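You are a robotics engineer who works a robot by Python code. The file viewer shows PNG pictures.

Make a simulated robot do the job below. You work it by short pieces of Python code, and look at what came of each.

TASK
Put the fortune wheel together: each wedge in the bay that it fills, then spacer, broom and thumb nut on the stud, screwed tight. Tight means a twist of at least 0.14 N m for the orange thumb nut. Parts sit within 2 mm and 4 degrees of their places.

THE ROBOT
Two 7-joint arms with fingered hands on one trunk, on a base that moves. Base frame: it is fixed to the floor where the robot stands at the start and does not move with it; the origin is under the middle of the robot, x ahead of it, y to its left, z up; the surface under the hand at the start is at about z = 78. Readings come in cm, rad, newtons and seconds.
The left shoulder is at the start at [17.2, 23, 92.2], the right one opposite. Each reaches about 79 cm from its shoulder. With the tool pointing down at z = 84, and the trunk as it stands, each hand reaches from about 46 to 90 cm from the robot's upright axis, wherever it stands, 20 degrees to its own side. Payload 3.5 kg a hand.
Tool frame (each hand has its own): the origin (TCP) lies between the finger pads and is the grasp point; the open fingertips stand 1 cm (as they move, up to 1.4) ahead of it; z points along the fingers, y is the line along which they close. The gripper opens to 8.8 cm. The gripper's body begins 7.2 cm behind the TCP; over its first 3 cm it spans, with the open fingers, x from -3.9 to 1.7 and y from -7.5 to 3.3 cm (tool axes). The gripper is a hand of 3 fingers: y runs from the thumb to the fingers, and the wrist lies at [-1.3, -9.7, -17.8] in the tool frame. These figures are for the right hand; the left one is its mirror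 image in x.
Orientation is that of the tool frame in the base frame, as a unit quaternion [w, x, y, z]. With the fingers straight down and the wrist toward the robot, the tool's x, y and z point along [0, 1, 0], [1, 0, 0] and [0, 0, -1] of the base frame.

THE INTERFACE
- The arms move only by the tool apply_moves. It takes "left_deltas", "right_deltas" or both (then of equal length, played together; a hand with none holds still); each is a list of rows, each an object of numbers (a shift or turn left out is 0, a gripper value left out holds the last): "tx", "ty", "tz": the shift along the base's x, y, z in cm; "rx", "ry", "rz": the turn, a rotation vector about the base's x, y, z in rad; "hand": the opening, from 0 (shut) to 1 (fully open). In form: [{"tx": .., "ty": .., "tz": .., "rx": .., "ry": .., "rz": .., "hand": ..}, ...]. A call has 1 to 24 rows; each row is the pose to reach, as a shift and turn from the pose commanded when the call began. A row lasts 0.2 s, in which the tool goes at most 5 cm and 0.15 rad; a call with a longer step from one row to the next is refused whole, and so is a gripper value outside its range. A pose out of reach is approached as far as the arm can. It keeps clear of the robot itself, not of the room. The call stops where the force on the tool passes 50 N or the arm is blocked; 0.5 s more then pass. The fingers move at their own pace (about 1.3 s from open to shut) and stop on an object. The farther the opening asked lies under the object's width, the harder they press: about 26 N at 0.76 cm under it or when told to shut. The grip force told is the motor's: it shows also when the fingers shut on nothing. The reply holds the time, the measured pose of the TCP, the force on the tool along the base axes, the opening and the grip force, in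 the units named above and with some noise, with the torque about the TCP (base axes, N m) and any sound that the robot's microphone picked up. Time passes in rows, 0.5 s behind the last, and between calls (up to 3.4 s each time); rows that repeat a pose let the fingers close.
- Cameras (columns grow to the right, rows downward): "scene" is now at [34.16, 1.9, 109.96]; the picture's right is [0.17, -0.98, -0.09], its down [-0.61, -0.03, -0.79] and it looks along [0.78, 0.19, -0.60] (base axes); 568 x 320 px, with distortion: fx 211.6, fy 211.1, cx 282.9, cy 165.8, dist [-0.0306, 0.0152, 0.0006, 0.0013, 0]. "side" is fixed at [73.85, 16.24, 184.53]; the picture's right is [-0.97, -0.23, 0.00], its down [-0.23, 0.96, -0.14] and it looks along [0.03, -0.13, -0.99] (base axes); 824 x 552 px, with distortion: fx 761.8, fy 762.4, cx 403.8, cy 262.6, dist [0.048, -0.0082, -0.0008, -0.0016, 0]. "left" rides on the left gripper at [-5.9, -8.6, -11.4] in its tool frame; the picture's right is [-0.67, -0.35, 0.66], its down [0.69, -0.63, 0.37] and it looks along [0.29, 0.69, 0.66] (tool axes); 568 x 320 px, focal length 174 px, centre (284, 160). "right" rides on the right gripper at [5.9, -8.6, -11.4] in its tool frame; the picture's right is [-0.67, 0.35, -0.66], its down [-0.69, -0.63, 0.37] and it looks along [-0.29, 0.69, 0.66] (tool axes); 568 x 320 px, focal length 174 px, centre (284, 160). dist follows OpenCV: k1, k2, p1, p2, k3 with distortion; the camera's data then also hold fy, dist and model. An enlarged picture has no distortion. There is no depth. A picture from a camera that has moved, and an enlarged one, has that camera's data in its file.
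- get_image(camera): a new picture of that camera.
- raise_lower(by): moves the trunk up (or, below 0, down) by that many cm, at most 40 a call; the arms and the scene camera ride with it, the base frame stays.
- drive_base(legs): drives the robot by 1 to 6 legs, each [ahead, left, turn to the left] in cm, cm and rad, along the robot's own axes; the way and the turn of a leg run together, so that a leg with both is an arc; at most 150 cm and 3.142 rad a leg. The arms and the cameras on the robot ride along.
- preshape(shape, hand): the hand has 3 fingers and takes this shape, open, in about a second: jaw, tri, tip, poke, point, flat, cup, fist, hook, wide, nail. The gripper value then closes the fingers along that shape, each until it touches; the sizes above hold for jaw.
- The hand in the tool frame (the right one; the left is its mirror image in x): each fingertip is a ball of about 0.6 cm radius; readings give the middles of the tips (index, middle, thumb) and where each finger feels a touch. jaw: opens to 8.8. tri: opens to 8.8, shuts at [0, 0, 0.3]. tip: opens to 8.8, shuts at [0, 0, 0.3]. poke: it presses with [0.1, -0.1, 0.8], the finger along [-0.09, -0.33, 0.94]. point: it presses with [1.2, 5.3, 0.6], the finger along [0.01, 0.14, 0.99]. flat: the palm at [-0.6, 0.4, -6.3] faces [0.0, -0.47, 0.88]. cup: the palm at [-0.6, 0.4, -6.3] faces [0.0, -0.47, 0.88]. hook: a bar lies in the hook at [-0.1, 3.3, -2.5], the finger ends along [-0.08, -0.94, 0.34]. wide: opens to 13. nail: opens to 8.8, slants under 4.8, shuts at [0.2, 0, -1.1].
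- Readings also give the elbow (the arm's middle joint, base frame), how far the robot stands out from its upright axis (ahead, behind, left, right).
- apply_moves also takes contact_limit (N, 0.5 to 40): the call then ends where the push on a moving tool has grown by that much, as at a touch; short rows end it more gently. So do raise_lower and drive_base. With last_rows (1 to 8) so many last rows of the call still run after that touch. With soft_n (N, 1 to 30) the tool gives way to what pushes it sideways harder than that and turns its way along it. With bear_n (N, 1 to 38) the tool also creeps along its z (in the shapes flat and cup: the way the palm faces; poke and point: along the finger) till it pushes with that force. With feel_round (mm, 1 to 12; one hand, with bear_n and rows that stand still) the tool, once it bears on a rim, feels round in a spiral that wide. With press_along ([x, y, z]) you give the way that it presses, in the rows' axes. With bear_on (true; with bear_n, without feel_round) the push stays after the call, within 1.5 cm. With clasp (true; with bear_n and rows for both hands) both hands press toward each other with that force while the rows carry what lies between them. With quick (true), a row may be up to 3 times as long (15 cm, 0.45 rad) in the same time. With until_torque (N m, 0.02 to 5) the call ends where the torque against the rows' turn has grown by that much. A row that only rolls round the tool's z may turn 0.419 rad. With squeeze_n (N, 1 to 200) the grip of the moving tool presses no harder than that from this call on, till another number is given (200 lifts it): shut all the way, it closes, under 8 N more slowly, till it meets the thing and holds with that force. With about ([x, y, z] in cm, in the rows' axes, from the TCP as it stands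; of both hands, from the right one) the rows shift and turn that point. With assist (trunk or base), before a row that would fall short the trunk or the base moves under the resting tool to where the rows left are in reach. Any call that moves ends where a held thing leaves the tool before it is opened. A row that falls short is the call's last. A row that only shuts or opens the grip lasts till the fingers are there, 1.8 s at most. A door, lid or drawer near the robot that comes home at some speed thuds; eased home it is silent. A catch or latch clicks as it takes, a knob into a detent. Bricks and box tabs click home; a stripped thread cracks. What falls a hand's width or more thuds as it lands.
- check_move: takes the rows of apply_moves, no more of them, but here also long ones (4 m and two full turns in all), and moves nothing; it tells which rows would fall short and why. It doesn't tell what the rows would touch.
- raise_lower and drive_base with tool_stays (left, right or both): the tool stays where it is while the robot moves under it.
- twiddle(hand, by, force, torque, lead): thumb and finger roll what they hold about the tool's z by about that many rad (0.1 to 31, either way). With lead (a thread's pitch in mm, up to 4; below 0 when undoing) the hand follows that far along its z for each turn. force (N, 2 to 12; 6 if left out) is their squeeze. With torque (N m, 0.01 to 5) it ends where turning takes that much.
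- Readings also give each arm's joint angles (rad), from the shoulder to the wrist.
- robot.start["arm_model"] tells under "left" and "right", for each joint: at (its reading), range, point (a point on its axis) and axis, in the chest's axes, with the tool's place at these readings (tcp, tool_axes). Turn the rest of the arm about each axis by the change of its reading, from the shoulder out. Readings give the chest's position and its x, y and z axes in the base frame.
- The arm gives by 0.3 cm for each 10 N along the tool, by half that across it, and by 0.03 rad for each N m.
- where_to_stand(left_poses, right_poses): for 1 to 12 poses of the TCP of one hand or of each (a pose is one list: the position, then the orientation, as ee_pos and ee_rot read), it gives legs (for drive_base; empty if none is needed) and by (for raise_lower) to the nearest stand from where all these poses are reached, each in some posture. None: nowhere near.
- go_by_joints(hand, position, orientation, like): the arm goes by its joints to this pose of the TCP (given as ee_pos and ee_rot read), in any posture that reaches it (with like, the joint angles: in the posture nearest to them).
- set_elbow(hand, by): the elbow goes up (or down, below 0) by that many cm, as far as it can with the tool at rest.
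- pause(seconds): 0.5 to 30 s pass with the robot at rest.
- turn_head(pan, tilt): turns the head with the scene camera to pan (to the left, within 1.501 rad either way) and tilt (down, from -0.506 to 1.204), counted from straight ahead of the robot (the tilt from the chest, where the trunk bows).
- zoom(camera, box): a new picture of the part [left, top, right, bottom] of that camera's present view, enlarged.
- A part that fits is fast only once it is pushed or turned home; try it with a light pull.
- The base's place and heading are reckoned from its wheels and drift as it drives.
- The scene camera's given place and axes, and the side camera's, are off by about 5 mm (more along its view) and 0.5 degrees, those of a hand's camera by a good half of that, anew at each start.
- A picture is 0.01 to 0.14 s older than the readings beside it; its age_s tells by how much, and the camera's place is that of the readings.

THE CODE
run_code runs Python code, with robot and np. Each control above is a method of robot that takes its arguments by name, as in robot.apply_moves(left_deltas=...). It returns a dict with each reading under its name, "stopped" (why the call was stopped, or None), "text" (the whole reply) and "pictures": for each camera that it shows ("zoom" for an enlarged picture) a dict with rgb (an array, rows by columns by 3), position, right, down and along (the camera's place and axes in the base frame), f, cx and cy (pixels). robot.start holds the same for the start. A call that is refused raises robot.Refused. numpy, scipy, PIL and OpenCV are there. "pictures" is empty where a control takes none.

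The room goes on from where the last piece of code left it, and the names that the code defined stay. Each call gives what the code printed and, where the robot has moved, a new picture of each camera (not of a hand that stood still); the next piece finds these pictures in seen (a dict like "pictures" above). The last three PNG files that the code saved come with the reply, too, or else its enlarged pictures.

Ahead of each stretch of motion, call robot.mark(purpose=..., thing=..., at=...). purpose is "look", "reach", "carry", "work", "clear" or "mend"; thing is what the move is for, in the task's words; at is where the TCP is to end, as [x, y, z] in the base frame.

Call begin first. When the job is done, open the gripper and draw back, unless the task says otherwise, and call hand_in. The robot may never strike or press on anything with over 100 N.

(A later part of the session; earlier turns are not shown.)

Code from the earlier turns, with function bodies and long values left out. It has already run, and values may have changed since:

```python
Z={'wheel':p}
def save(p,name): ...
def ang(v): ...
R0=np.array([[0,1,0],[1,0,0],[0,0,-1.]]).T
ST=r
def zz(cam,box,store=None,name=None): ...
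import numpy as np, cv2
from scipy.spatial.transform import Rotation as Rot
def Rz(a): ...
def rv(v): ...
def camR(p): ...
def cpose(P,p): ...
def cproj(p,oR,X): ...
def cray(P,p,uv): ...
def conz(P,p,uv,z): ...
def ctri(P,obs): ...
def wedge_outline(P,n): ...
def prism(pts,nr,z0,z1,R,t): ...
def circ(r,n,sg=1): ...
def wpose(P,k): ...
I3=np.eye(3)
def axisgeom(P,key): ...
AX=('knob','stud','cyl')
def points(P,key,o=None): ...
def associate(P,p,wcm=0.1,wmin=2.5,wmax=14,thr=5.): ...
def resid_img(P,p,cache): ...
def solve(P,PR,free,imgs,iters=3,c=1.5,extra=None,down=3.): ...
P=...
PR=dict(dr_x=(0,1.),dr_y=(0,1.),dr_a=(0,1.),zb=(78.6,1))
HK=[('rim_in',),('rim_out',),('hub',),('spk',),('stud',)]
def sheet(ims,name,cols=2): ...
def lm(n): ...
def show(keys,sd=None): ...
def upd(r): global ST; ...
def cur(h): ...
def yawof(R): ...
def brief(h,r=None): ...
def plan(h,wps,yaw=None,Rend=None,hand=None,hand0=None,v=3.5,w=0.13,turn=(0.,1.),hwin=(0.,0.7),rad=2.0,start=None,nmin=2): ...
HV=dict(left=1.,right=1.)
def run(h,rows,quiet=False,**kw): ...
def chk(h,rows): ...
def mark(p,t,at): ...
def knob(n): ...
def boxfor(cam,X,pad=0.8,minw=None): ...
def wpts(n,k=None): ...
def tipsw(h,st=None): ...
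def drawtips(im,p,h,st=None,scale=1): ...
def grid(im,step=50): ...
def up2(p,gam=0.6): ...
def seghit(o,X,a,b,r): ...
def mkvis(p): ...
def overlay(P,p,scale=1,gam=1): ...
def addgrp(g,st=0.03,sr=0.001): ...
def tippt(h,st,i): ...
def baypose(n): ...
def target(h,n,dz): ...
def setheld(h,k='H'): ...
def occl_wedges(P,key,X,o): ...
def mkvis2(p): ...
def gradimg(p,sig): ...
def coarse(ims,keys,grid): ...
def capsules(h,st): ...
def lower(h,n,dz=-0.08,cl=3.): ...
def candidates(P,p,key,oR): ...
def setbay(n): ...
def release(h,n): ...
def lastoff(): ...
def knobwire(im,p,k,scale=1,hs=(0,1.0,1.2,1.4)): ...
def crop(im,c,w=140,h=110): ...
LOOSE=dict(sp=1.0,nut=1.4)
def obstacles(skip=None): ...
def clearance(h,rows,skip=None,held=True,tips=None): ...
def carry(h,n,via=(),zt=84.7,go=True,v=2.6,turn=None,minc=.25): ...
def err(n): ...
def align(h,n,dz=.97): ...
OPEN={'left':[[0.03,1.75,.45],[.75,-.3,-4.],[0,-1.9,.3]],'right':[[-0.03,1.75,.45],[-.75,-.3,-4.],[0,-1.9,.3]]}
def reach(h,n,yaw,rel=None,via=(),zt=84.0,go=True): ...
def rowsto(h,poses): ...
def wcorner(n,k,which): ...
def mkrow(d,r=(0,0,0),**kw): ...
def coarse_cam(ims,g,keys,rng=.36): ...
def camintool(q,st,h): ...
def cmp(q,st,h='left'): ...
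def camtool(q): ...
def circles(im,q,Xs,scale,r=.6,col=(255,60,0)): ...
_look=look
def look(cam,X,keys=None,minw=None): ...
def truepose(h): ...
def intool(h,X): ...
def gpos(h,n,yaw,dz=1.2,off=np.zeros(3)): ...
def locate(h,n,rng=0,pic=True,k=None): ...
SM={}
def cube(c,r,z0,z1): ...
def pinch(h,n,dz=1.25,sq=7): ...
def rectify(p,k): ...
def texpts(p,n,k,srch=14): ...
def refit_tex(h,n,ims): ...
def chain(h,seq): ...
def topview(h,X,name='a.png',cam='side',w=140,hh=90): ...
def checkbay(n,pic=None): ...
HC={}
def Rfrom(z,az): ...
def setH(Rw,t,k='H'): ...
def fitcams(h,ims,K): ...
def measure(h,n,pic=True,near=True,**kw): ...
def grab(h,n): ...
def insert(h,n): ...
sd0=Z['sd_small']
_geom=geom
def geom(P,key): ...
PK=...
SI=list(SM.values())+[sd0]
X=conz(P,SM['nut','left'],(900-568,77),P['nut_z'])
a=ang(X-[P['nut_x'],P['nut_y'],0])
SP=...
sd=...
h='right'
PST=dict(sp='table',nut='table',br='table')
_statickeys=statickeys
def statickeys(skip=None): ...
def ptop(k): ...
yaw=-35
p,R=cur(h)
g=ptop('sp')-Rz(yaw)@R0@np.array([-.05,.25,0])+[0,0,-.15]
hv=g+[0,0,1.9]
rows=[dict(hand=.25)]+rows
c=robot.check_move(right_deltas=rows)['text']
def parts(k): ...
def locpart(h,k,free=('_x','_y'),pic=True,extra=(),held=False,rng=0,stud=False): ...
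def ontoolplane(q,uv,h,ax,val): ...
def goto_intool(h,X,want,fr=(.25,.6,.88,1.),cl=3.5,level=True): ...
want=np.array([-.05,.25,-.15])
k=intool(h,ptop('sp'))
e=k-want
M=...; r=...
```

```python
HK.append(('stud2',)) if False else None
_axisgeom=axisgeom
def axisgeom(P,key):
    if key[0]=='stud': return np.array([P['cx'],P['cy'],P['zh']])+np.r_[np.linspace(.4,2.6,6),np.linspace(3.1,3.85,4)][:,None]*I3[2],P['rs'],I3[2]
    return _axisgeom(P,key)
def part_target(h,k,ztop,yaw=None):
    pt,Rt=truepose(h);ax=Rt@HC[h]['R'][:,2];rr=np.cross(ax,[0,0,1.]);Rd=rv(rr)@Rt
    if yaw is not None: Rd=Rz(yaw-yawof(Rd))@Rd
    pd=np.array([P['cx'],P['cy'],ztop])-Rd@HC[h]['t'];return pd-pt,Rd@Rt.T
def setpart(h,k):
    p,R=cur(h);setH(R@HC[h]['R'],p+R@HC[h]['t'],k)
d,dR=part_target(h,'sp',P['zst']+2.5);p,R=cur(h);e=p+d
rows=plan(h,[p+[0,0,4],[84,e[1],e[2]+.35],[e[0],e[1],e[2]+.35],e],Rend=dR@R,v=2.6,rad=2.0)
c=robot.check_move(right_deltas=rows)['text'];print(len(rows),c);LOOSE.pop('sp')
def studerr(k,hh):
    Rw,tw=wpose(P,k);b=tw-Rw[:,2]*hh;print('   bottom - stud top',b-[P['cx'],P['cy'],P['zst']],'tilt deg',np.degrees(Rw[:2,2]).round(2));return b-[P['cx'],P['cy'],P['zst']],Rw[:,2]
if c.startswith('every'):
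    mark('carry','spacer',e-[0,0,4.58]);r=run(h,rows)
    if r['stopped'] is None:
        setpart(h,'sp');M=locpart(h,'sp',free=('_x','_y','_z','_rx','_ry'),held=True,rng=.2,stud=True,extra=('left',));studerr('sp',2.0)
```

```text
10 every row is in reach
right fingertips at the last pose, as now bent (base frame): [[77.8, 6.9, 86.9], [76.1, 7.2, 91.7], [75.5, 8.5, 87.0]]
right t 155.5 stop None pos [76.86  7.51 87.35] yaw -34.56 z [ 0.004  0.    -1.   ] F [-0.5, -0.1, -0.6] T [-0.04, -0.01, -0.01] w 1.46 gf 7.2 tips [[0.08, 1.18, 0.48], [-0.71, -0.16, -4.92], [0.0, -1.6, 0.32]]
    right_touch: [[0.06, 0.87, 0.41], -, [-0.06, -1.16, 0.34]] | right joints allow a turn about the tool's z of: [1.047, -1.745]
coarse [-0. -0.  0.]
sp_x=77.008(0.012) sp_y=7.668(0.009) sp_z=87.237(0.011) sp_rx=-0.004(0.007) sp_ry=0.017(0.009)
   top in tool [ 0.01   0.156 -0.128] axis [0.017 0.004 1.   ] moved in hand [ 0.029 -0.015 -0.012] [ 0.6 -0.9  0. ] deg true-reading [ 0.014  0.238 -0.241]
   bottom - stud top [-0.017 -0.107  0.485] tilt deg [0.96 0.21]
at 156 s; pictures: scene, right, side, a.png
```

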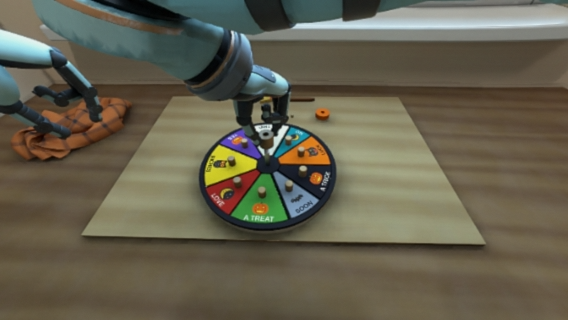

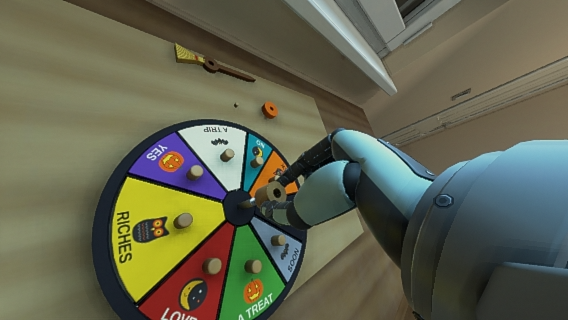

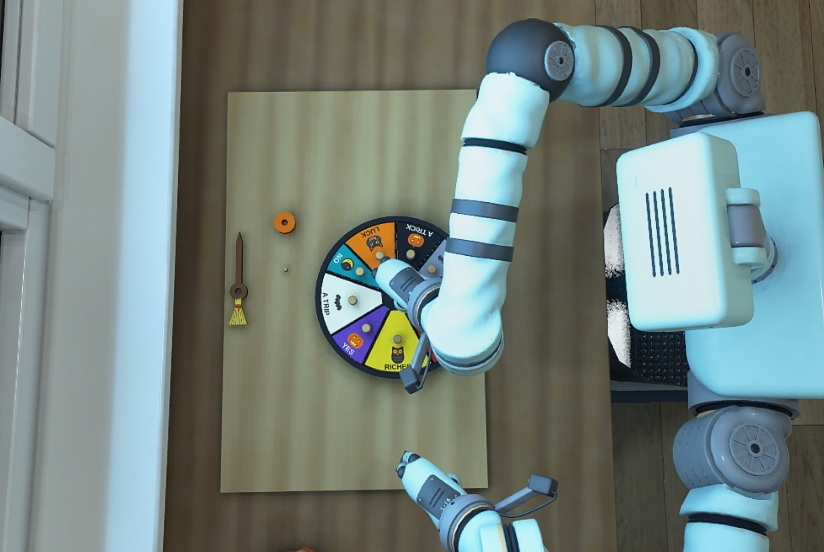

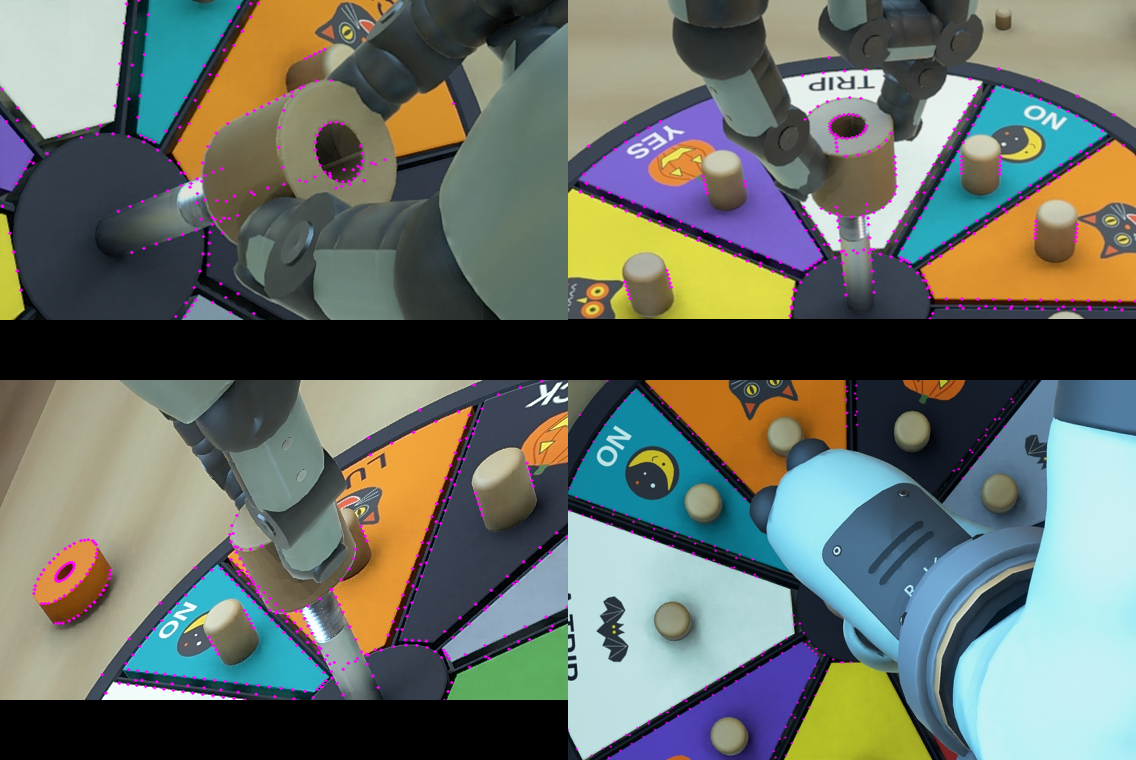

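```python
P.update(pin_x=93.1,pin_y=7.7,pin_z=79.5);LOOSE['pin']=.3
eb,ax=studerr('sp',2.0);Rw,tw=wpose(P,'sp');pt,Rt=truepose(h)
rr=np.cross(ax,[0,0,1.])*.7;b=tw-ax*2.0;d=-eb*[1,1,0]+np.cross(rr,pt-b);tot=P['zh']+2.0-tw[2]-.1
rows=[mkrow(d+[0,0,z],rr) for z in(-.15,-.4,-.7,-1.1,-1.7,-2.4,-3.1,-3.7,tot+.4,tot+.15,tot)]
mark('work','spacer',cur(h)[0]+d+[0,0,tot]);r=run(h,rows,contact_limit=4)
setpart(h,'sp');M=locpart(h,'sp',free=('_x','_y','_z','_rx','_ry'),held=True,rng=.1,stud=True,extra=('left',));studerr('sp',2.0);print('gap to hub',P['sp_z']-2-P['zh'])
```

```text
bottom - stud top [-0.017 -0.107  0.485] tilt deg [0.96 0.21]
right t 158.2 stop None pos [76.8   7.57 82.64] yaw -34.57 z [ 0.017 -0.002 -1.   ] F [-0.2, -0.1, 2.0] T [0.0, -0.03, -0.04] w 1.45 gf 6.7 tips [[0.08, 1.18, 0.48], [-0.71, -0.16, -4.92], [0.09, -1.63, 0.23]]
    right_touch: [[0.13, 0.89, 0.39], -, [0.03, -1.21, 0.29]] | right joints allow a turn about the tool's z of: [1.222, -1.745]
coarse [0.05 0.   0.05]
sp_x=77.022(0.011) sp_y=7.822(0.009) sp_z=82.677(0.013) sp_rx=-0.006(0.008) sp_ry=-0.012(0.011)
   top in tool [ 0.022  0.17  -0.17 ] axis [-0.012  0.006  1.   ] moved in hand [ 0.012  0.014 -0.042] [-0.6  0.5  0. ] deg true-reading [ 0.073  0.33  -0.135]
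   bottom - stud top [ 0.054  0.043 -4.075] tilt deg [-0.67  0.33]
gap to hub 0.004103436616546219
at 158 s; pictures: scene, right, side, a.png
```

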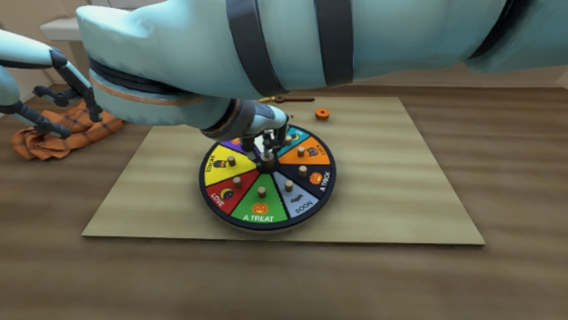

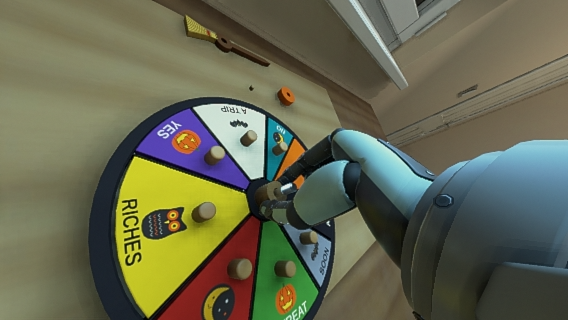

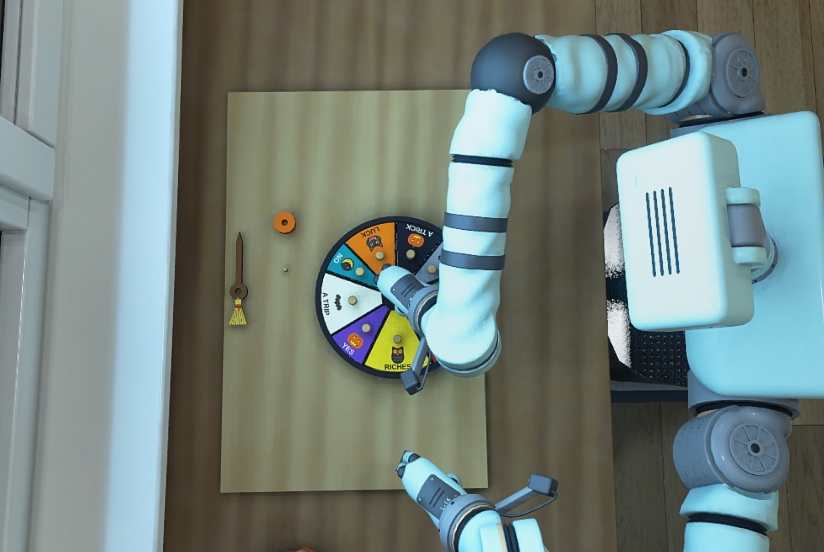

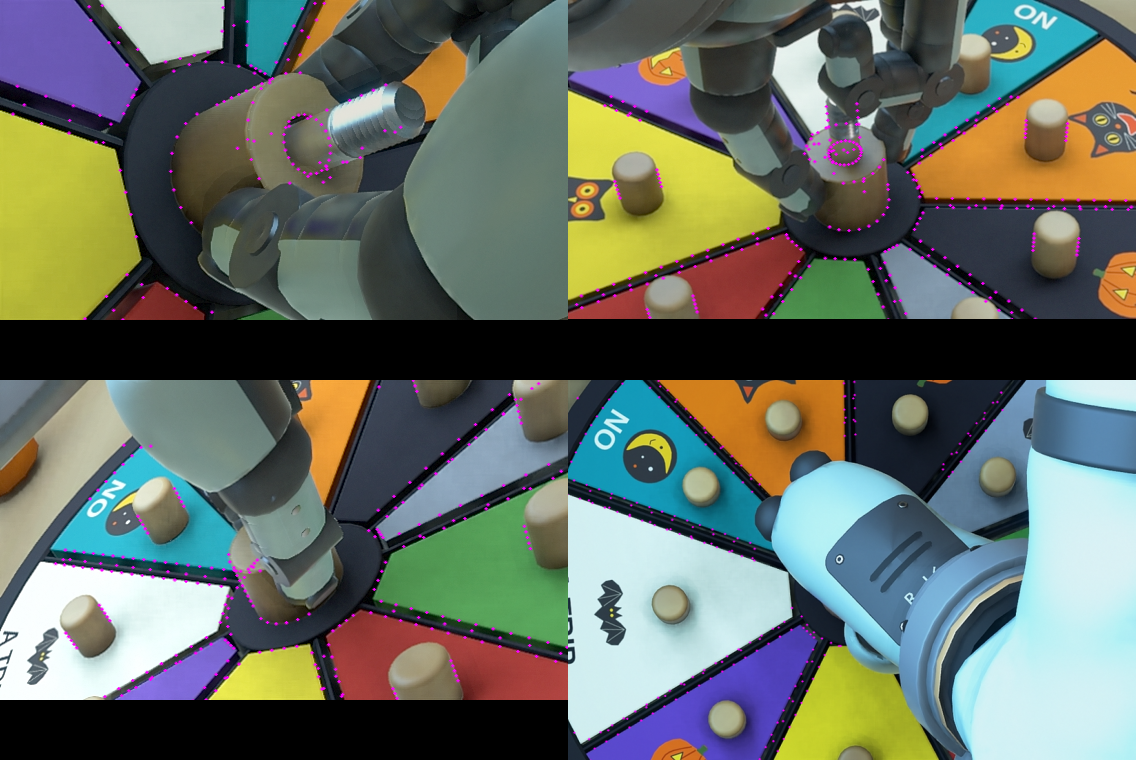

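```python
PST['sp']='stud';HC.pop(h,None);P['sp_rx']=P['sp_ry']=0.;p,R=cur(h)
e=np.array([84.,9.5,87.3])
rows=[dict(hand=.37)]+plan(h,[[p[0],p[1],87.3],e],yaw=-12,v=2.6,rad=1.2,turn=(.3,1))
c=robot.check_move(right_deltas=rows)['text'];print(c)
g=ptop('br')+[0,0,1]
for y in(5,14,22): chain(h,[(p+[0,0,5],-34),(e,-12),(g+[0,0,3],y),(g,y),(g+[0,0,2],y),(g+[-5,-1,6],y)])
if c.startswith('every'):
    mark('clear','spacer',e);r=run(h,rows)
    mark('reach','broom',g);r=upd(robot.preshape(shape='nail',hand=h));HV[h]=1;brief(h)
```

```text
every row is in reach
right fingertips at the last pose, as now bent (base frame): [[85.2, 9.3, 86.9], [83.6, 8.9, 92.2], [82.4, 10.0, 87.0]]
every row is in reach
every row is in reach
every row is in reach
right t 161.4 stop None pos [83.95  9.51 87.26] yaw -12.25 z [-0.003 -0.003 -1.   ] F [0.3, -0.6, -0.1] T [0.0, -0.01, 0.04] w 3.12 gf 0.1 tips [[0.05, 2.33, 0.39], [-0.6, -0.39, -3.91], [0.04, -2.3, 0.35]]
    right joints allow a turn about the tool's z of: [0.698, -1.222]
right t 162.3 stop None pos [84.18  9.46 87.19] yaw -12.34 z [-0.002 -0.001 -1.   ] F [-0.1, 0.1, -0.7] T [0.01, 0.0, 0.01] w 8.33 gf 0.1 tips [[0.06, 4.91, 0.23], [-0.75, -0.33, -4.0], [0.05, -5.03, 0.09]]
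at 162 s; pictures: scene, right, side
```

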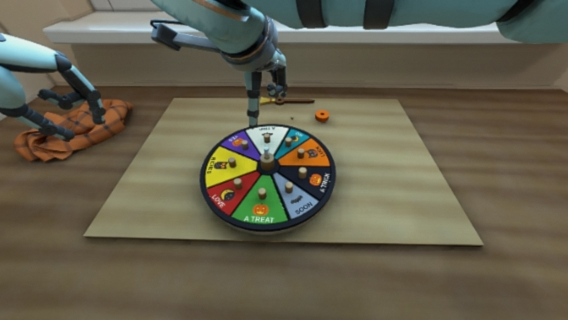

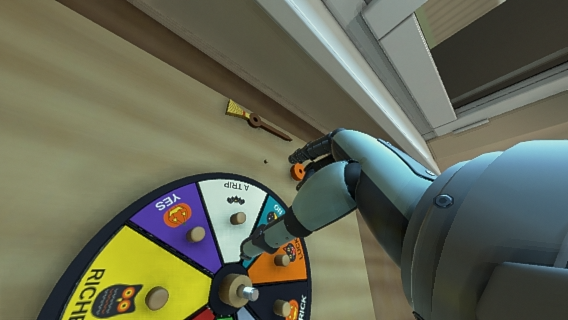

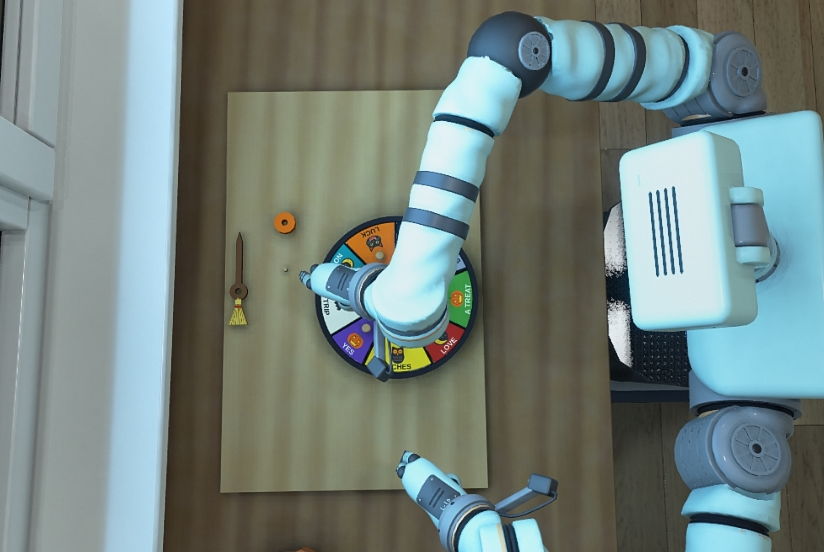

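```python
yaw=10;g=ptop('br')-Rz(yaw)@R0@np.array([.1,.25,0]);hv=g+[0,0,1.7];p,R=cur(h)
rows=plan(h,[g+[-2.5,-.5,3.8],hv],yaw=yaw,v=2.4,rad=2,hand=.39,turn=(0,.85))
c=robot.check_move(right_deltas=rows)['text'];print(len(rows),c)
if c.startswith('every'):
    r=run(h,rows);print(hv);M=locpart(h,'br',free=('_x','_y','_a'))
    pt,Rt=truepose(h);tp=pt+np.array(ST['right_fingertips'])[[0,2]]@Rt.T
    E1=_look('right',np.vstack([tp,ptop('br')]));E1['grp']=M[0]['grp'];E2=_look('left',tp);E2['grp']=None;E3=_look('scene',tp);E3['grp']=M[2]['grp']
    sheet([grid(circles(up2(q,.5),q,tp,2,.55)) for q in(E1,E3)],'b.png',1);save(circles(up2(E2,.5),E2,tp,2,.55),'c.png')
```

```text
9 every row is in reach
right fingertips at the last pose, as now bent (base frame): [[103.0, 13.1, 81.0], [98.0, 11.4, 85.2], [93.2, 11.3, 81.1]]
right t 165.1 stop None pos [98.14 12.24 81.1 ] yaw 10.14 z [-0.006  0.002 -1.   ] F [0.0, -0.6, 0.4] T [0.0, -0.03, 0.02] w 3.47 gf 0.2 tips [[0.04, 2.41, -1.07], [-0.76, -0.3, -3.92], [0.04, -2.28, -1.27]]
    right joints allow a turn about the tool's z of: [0.175, -0.349]
[98.333 12.075 81.145]
br_x=98.556(0.010) br_y=12.221(0.014) br_a=-75.380(0.080)
   top in tool [-0.189  0.424  1.518] axis [0. 0. 1.]  true-reading [-0.022  0.091 -0.133]
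at 165 s; pictures: scene, right, side, a.png, b.png, c.png
```

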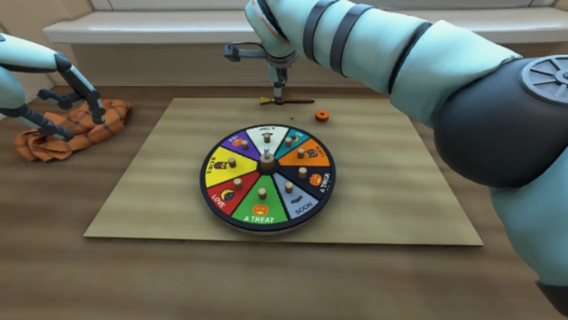

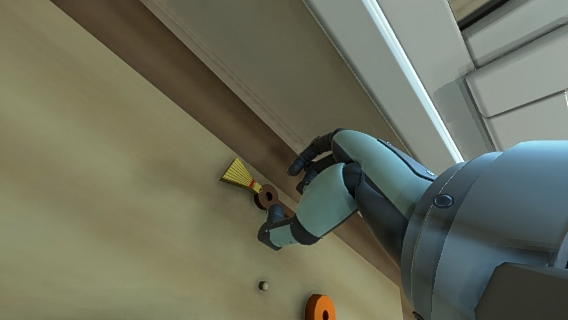

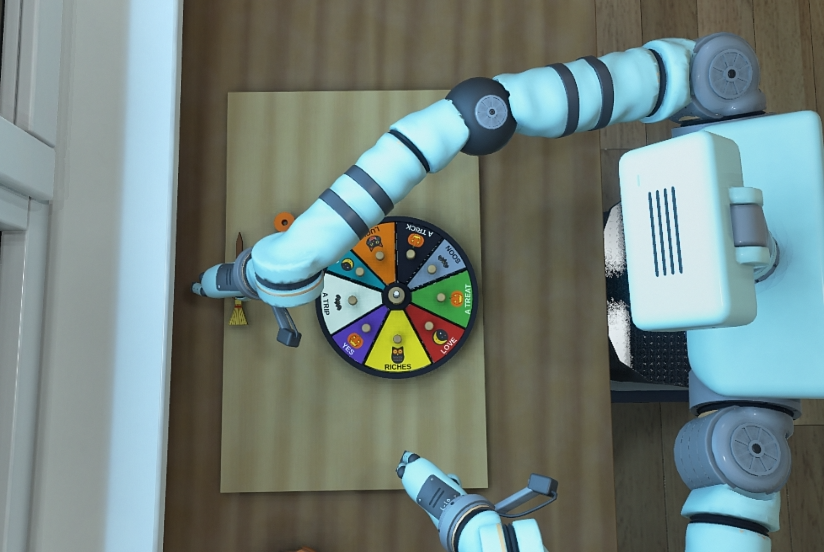

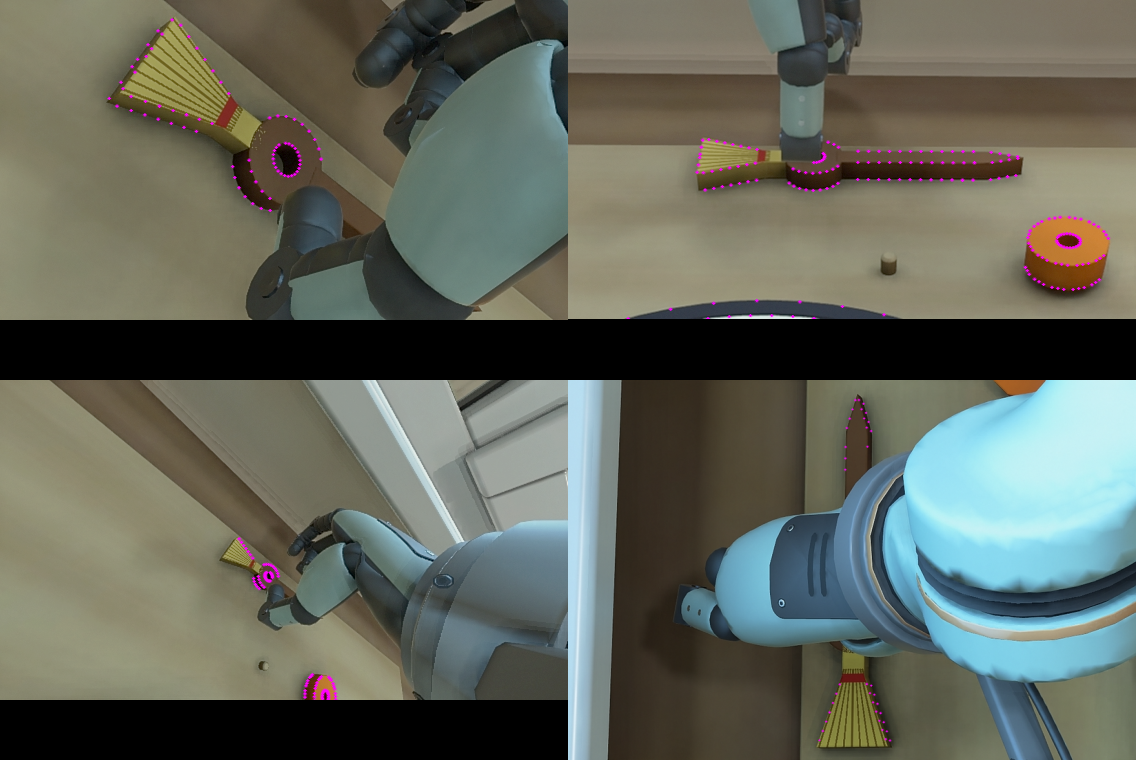

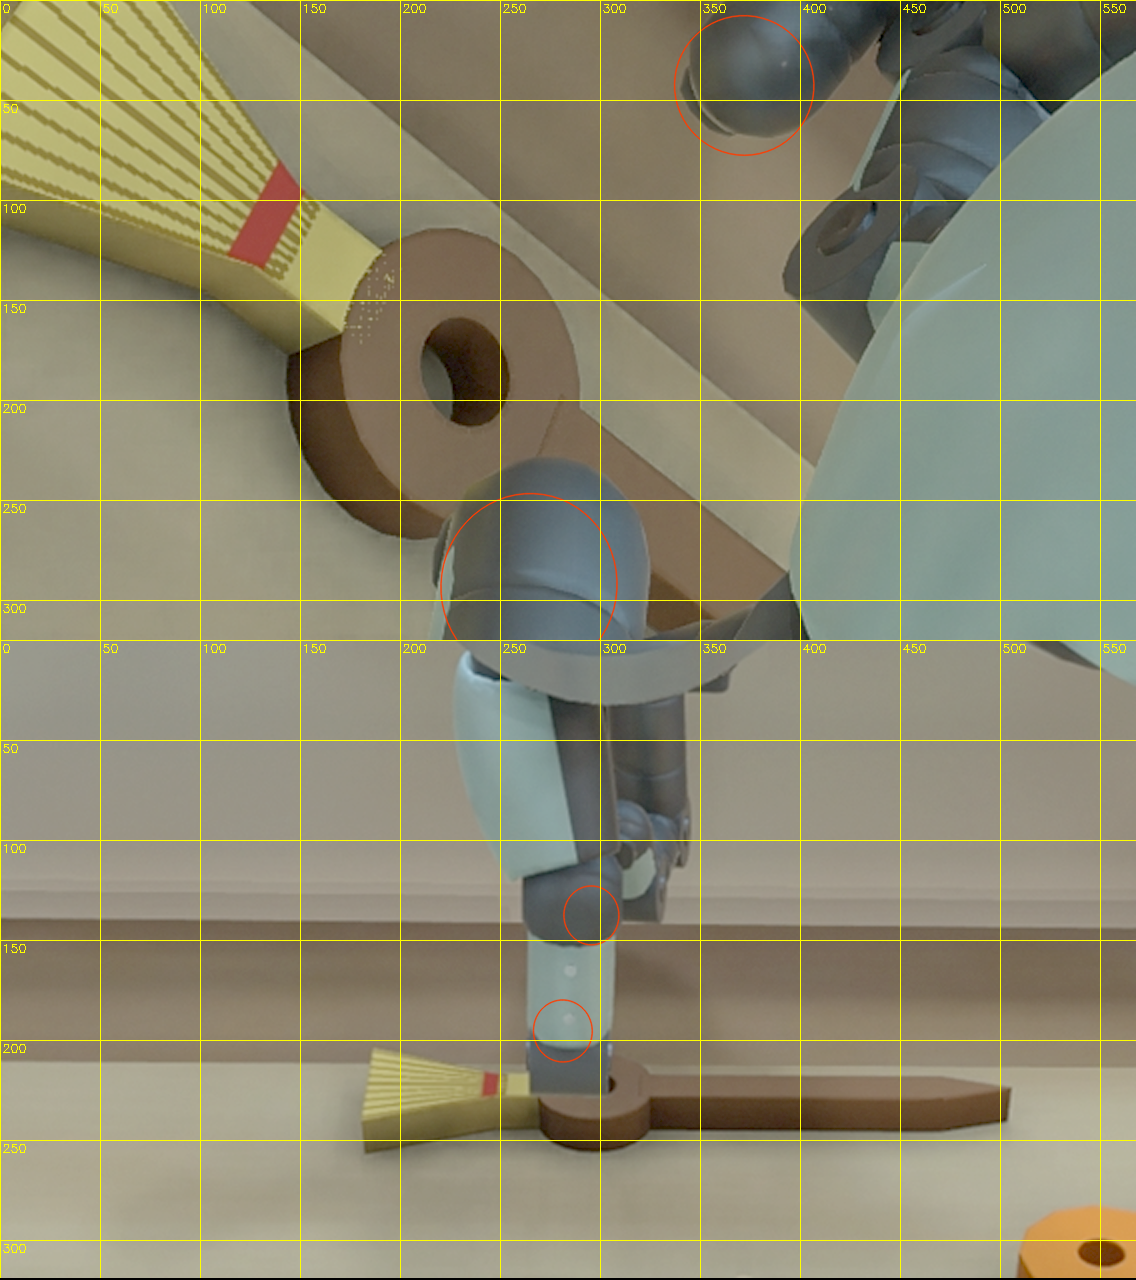

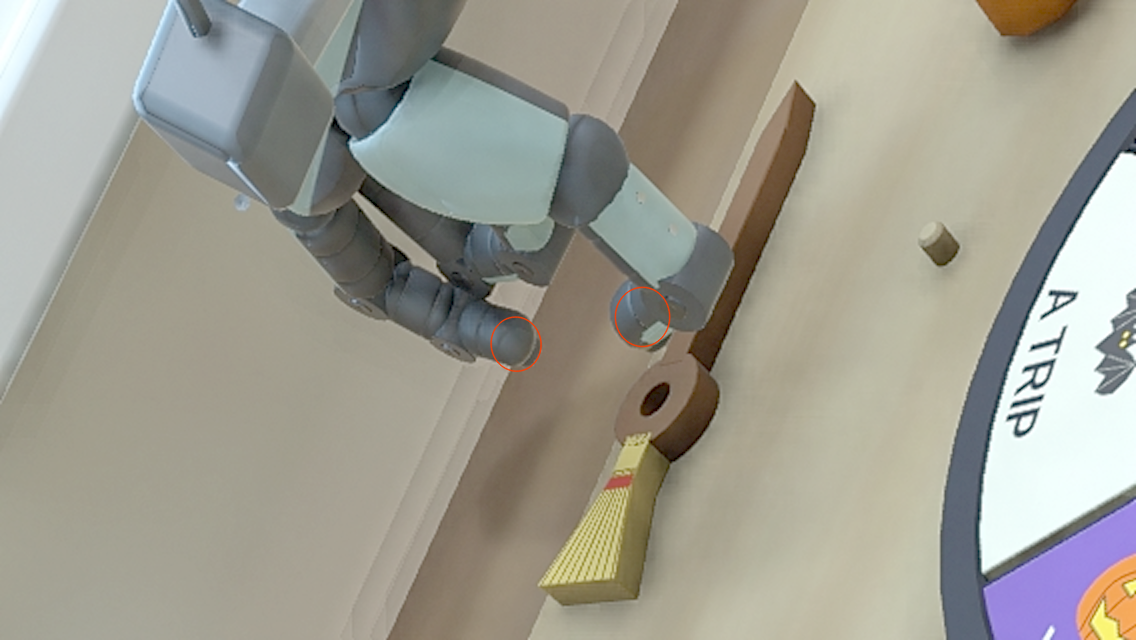

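```python
for nm,obs in[('thumb IP',[(E2,(341.5,151.5)),(M[0],(273,283))]),('thumb nail',[(E2,(326,175)),(E1,(219,275))]),('index nail',[(E2,(266,180)),(E1,(350,56))]),('index pad',[(E2,(256,169)),(E1,(377,36))]),('thumb pad',[(E2,(320,155)),(E1,(276,275))])]:
    X,e=ctri(P,obs);print(nm,Rt.T@(X-pt),e)
for uv in[(250,0),(400,220)]:
    X=conz(P,E1,np.array(uv)*[.5,1] if uv[1]==0 else (405,230),P['zb']);print('board edge in tool',Rt.T@(X-pt),'from hub',(X-ptop('br'))@Rz(14.6)[:,0])
```

```text
thumb IP [ 0.14  -3.774 -1.425] [0.091 0.091]
thumb nail [ 0.36  -2.15  -0.623] [0.021 0.021]
index nail [ 0.023  2.397 -0.524] [0.037 0.037]
index pad [ 0.003  2.498 -1.153] [0.043 0.043]
thumb pad [-0.16  -1.921 -1.147] [0.068 0.068]
board edge in tool [2.866 2.263 2.29 ] from hub 2.065508475624113
board edge in tool [-4.268  2.815  2.267] from hub 2.061056789268551
at 165 s; pictures: none, as the robot has not moved
```

```python
want=np.array([-.06,.35,-1.3])
pt,Rt=truepose(h);k=Rt.T@(ptop('br')-pt);d=Rt@(k-want);print(d)
rows=[mkrow([d[0],d[1],d[2]*f],hand=.355) for f in(.2,.5,.75,.9,1.)]
r=run(h,rows,contact_limit=2.5)
M=locpart(h,'br',free=('_x','_y','_a'),extra=('left',))
```

```text
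[ 0.072 -0.111 -2.819]
right t 166.7 stop None pos [98.18 12.17 78.35] yaw 9.98 z [-0.006  0.002 -1.   ] F [0.4, 0.7, 1.4] T [-0.02, 0.0, 0.03] w 3.18 gf 0.0 tips [[0.1, 2.13, -1.16], [-0.67, -0.31, -3.95], [0.04, -2.28, -1.16]]
    right_touch: [[0.44, 1.9, -0.42], -, -] | right joints allow a turn about the tool's z of: [0.175, -0.349]
br_x=98.567(0.009) br_y=12.209(0.013) br_a=-75.433(0.071)
   top in tool [-0.092  0.357 -1.224] axis [0. 0. 1.]  true-reading [ 0.011  0.072 -0.126]
at 167 s; pictures: scene, right, side, a.png
```

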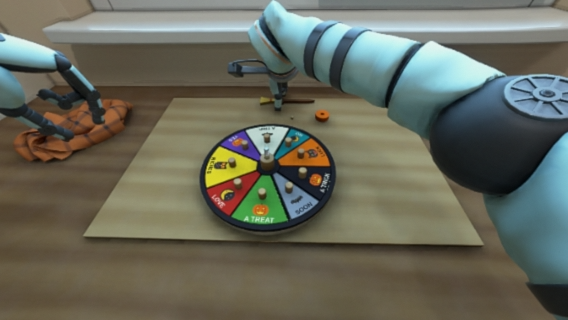

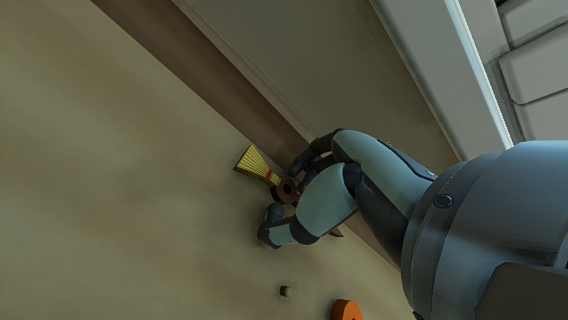

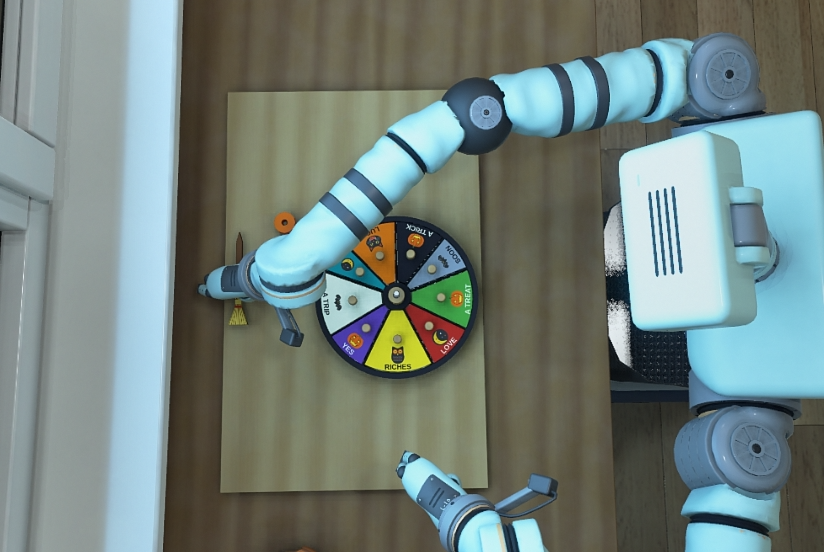

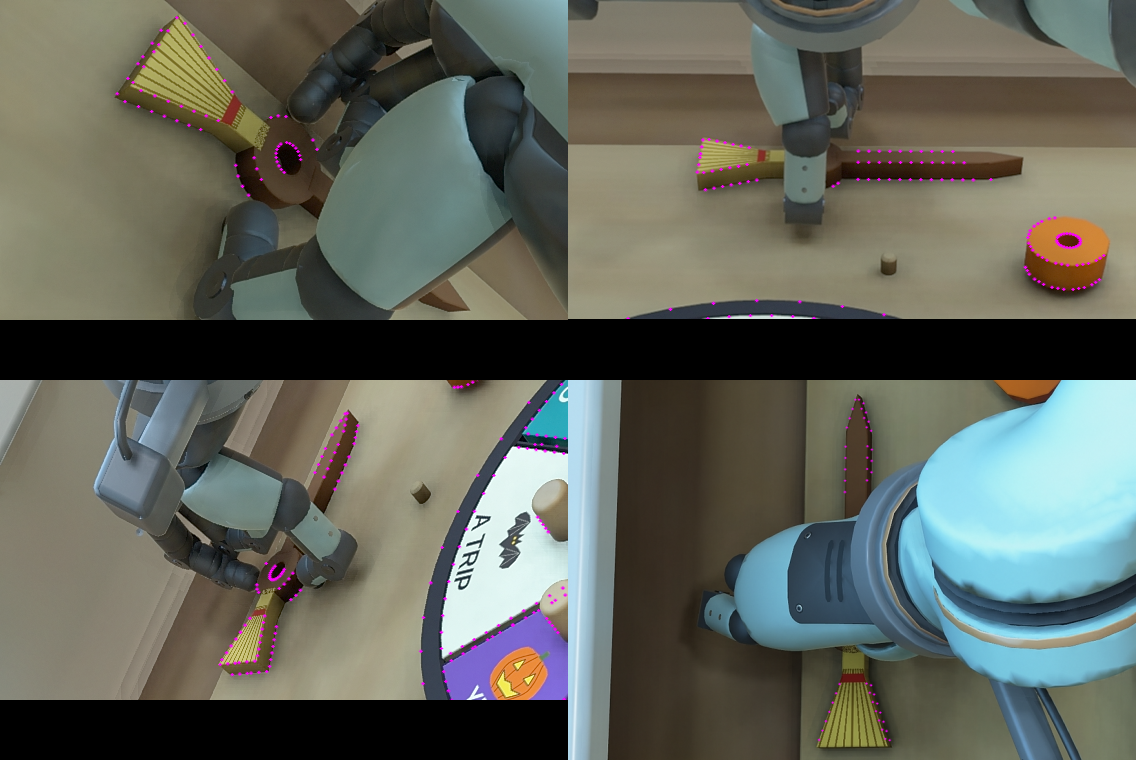

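```python
r=run(h,[dict(hand=0.)],squeeze_n=5,bear_n=3)
PST['br']='hand';pt,Rt=truepose(h);Rw,tw=wpose(P,'br');HC[h]=dict(R=Rt.T@Rw,t=Rt.T@(tw-pt))
FB=('_x','_y','_z','_a','_rx','_ry')
M=locpart(h,'br',free=FB,held=True,rng=.3,extra=('left',))
E1=_look('right',ptop('br'));E2=_look('left',ptop('br'));sheet([up2(E1,.5),up2(E2,.5)],'b.png',1)
```

```text
right t 168.4 stop None pos [98.19 12.02 78.27] yaw 10.14 z [-0.005  0.004 -1.   ] F [0.3, -0.3, 5.0] T [-0.01, -0.01, 0.02] w 1.92 gf 5.2 tips [[0.2, 1.45, -1.04], [-0.72, -0.31, -4.64], [0.28, -1.64, -1.26]]
    right_touch: [[0.26, 1.13, -0.88], -, [0.05, -1.19, -0.79]] | right joints allow a turn about the tool's z of: [0.175, -0.349]
coarse [ 0.3 -0.   0.   6. ]
br_x=98.784(0.035) br_y=12.150(0.020) br_z=79.387(0.023) br_a=-68.589(0.295) br_rx=0.017(0.007) br_ry=-0.044(0.014)
   top in tool [-0.112  0.582 -1.261] axis [-0.044 -0.017  0.999] moved in hand [-0.02   0.225 -0.038] [-2.6  0.2 -6.8] deg true-reading [-0.008  0.145 -0.14 ]
at 168 s; pictures: scene, right, side, a.png, b.png
```

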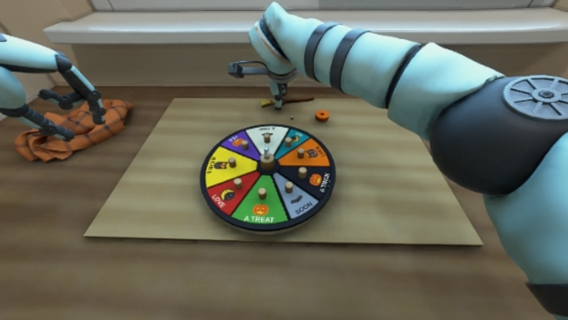

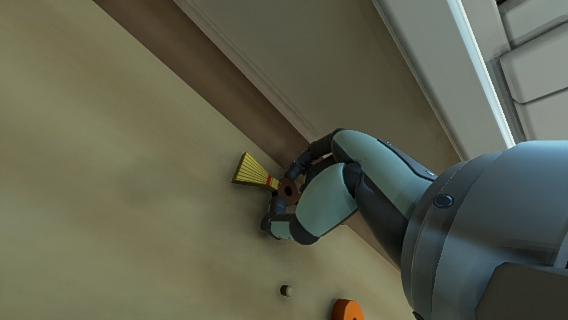

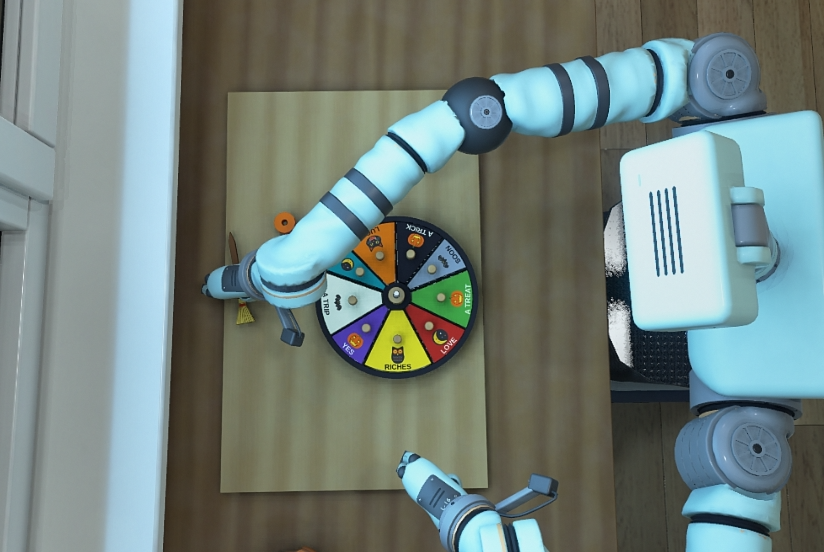

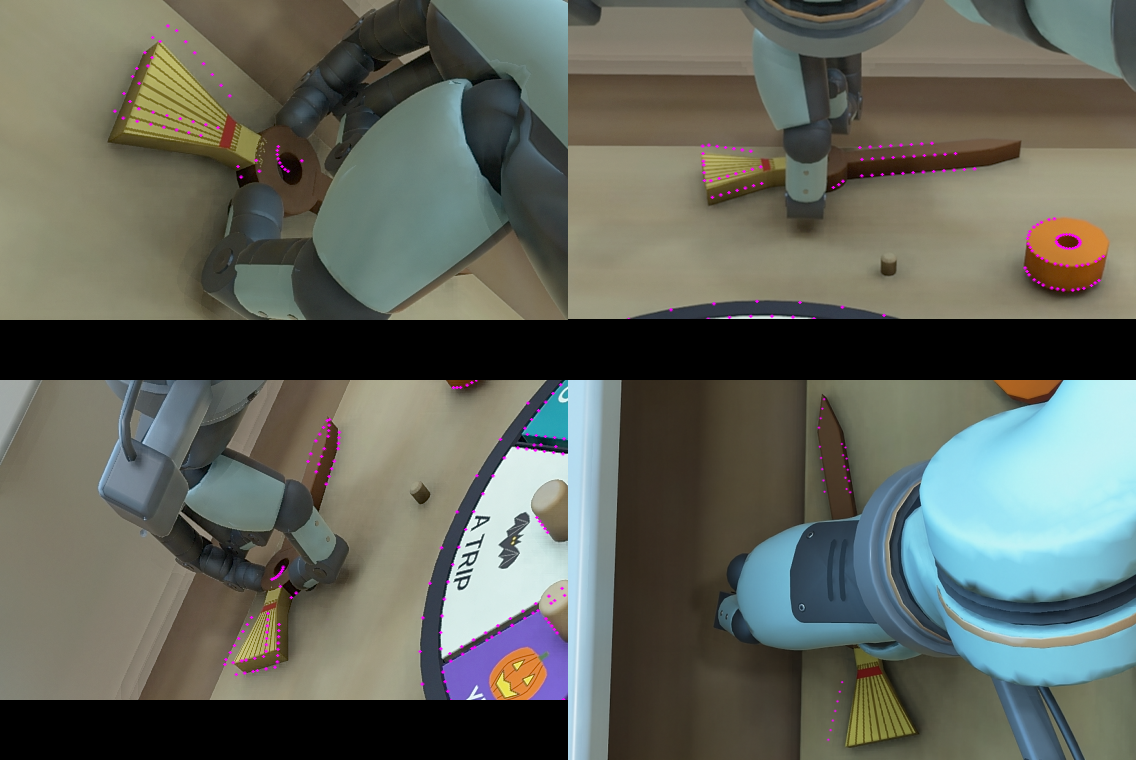

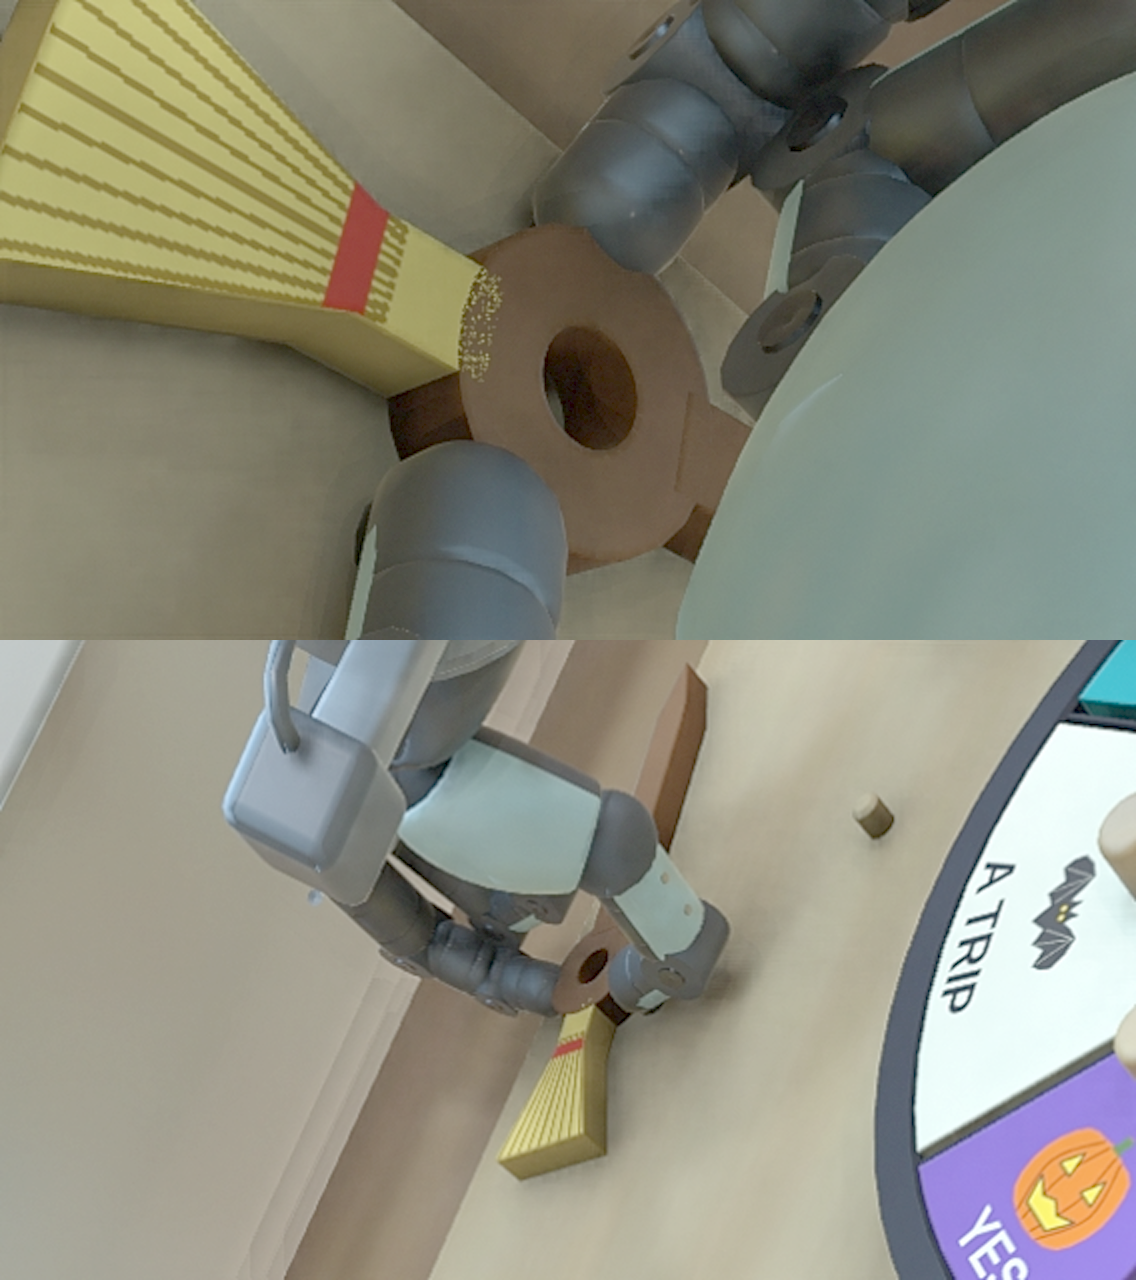

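```python
P.update(br_x=98.5,br_y=12.1,br_z=79.445,br_a=-63.5,br_rx=0.,br_ry=0.);pt,Rt=truepose(h);Rw,tw=wpose(P,'br');HC[h]=dict(R=Rt.T@Rw,t=Rt.T@(tw-pt))
M=locpart(h,'br',free=FB,held=True,rng=.3,extra=('left',),pic=False)
sheet([overlay(P,M[0],1,.7),overlay(P,M[5],1,.7)],'b.png')
mark('carry','broom',[P['cx'],P['cy'],82.3])
r=run(h,[dict(tz=.5),dict(tz=1.0)])
setpart(h,'br');M=locpart(h,'br',free=FB,held=True,rng=.2,extra=('left',))
```

```text
coarse [-0.05 -0.1   0.   -2.  ]
br_x=98.414(0.016) br_y=11.996(0.017) br_z=79.448(0.014) br_a=-65.048(0.113) br_rx=-0.002(0.005) br_ry=0.002(0.009)
   top in tool [-0.222  0.199 -1.328] axis [0.002 0.002 1.   ] moved in hand [-0.111 -0.094 -0.01 ] [ 0.1 -0.1  1.5] deg true-reading [-0.021  0.166 -0.147]
right t 169.3 stop None pos [98.17 11.98 79.3 ] yaw 9.98 z [-0.006  0.002 -1.   ] F [1.2, 0.3, 0.5] T [-0.02, 0.03, 0.0] w 1.87 gf 5.0 tips [[0.21, 1.49, -1.06], [-0.73, -0.25, -4.83], [0.28, -1.64, -1.26]]
    right_touch: [[0.24, 1.17, -1.15], -, [0.04, -1.21, -0.91]] | right joints allow a turn about the tool's z of: [0.175, -0.349]
coarse [ 0.05  0.05 -0.05  0.  ]
br_x=98.370(0.016) br_y=11.984(0.016) br_z=80.408(0.014) br_a=-66.364(0.094) br_rx=-0.010(0.004) br_ry=-0.006(0.008)
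   top in tool [-0.207  0.168 -1.304] axis [-0.006  0.01   1.   ] moved in hand [ 0.015 -0.031  0.024] [-0.4 -0.4  1.3] deg true-reading [-0.012  0.183 -0.194]
at 169 s; pictures: scene, right, side, b.png, a.png
```

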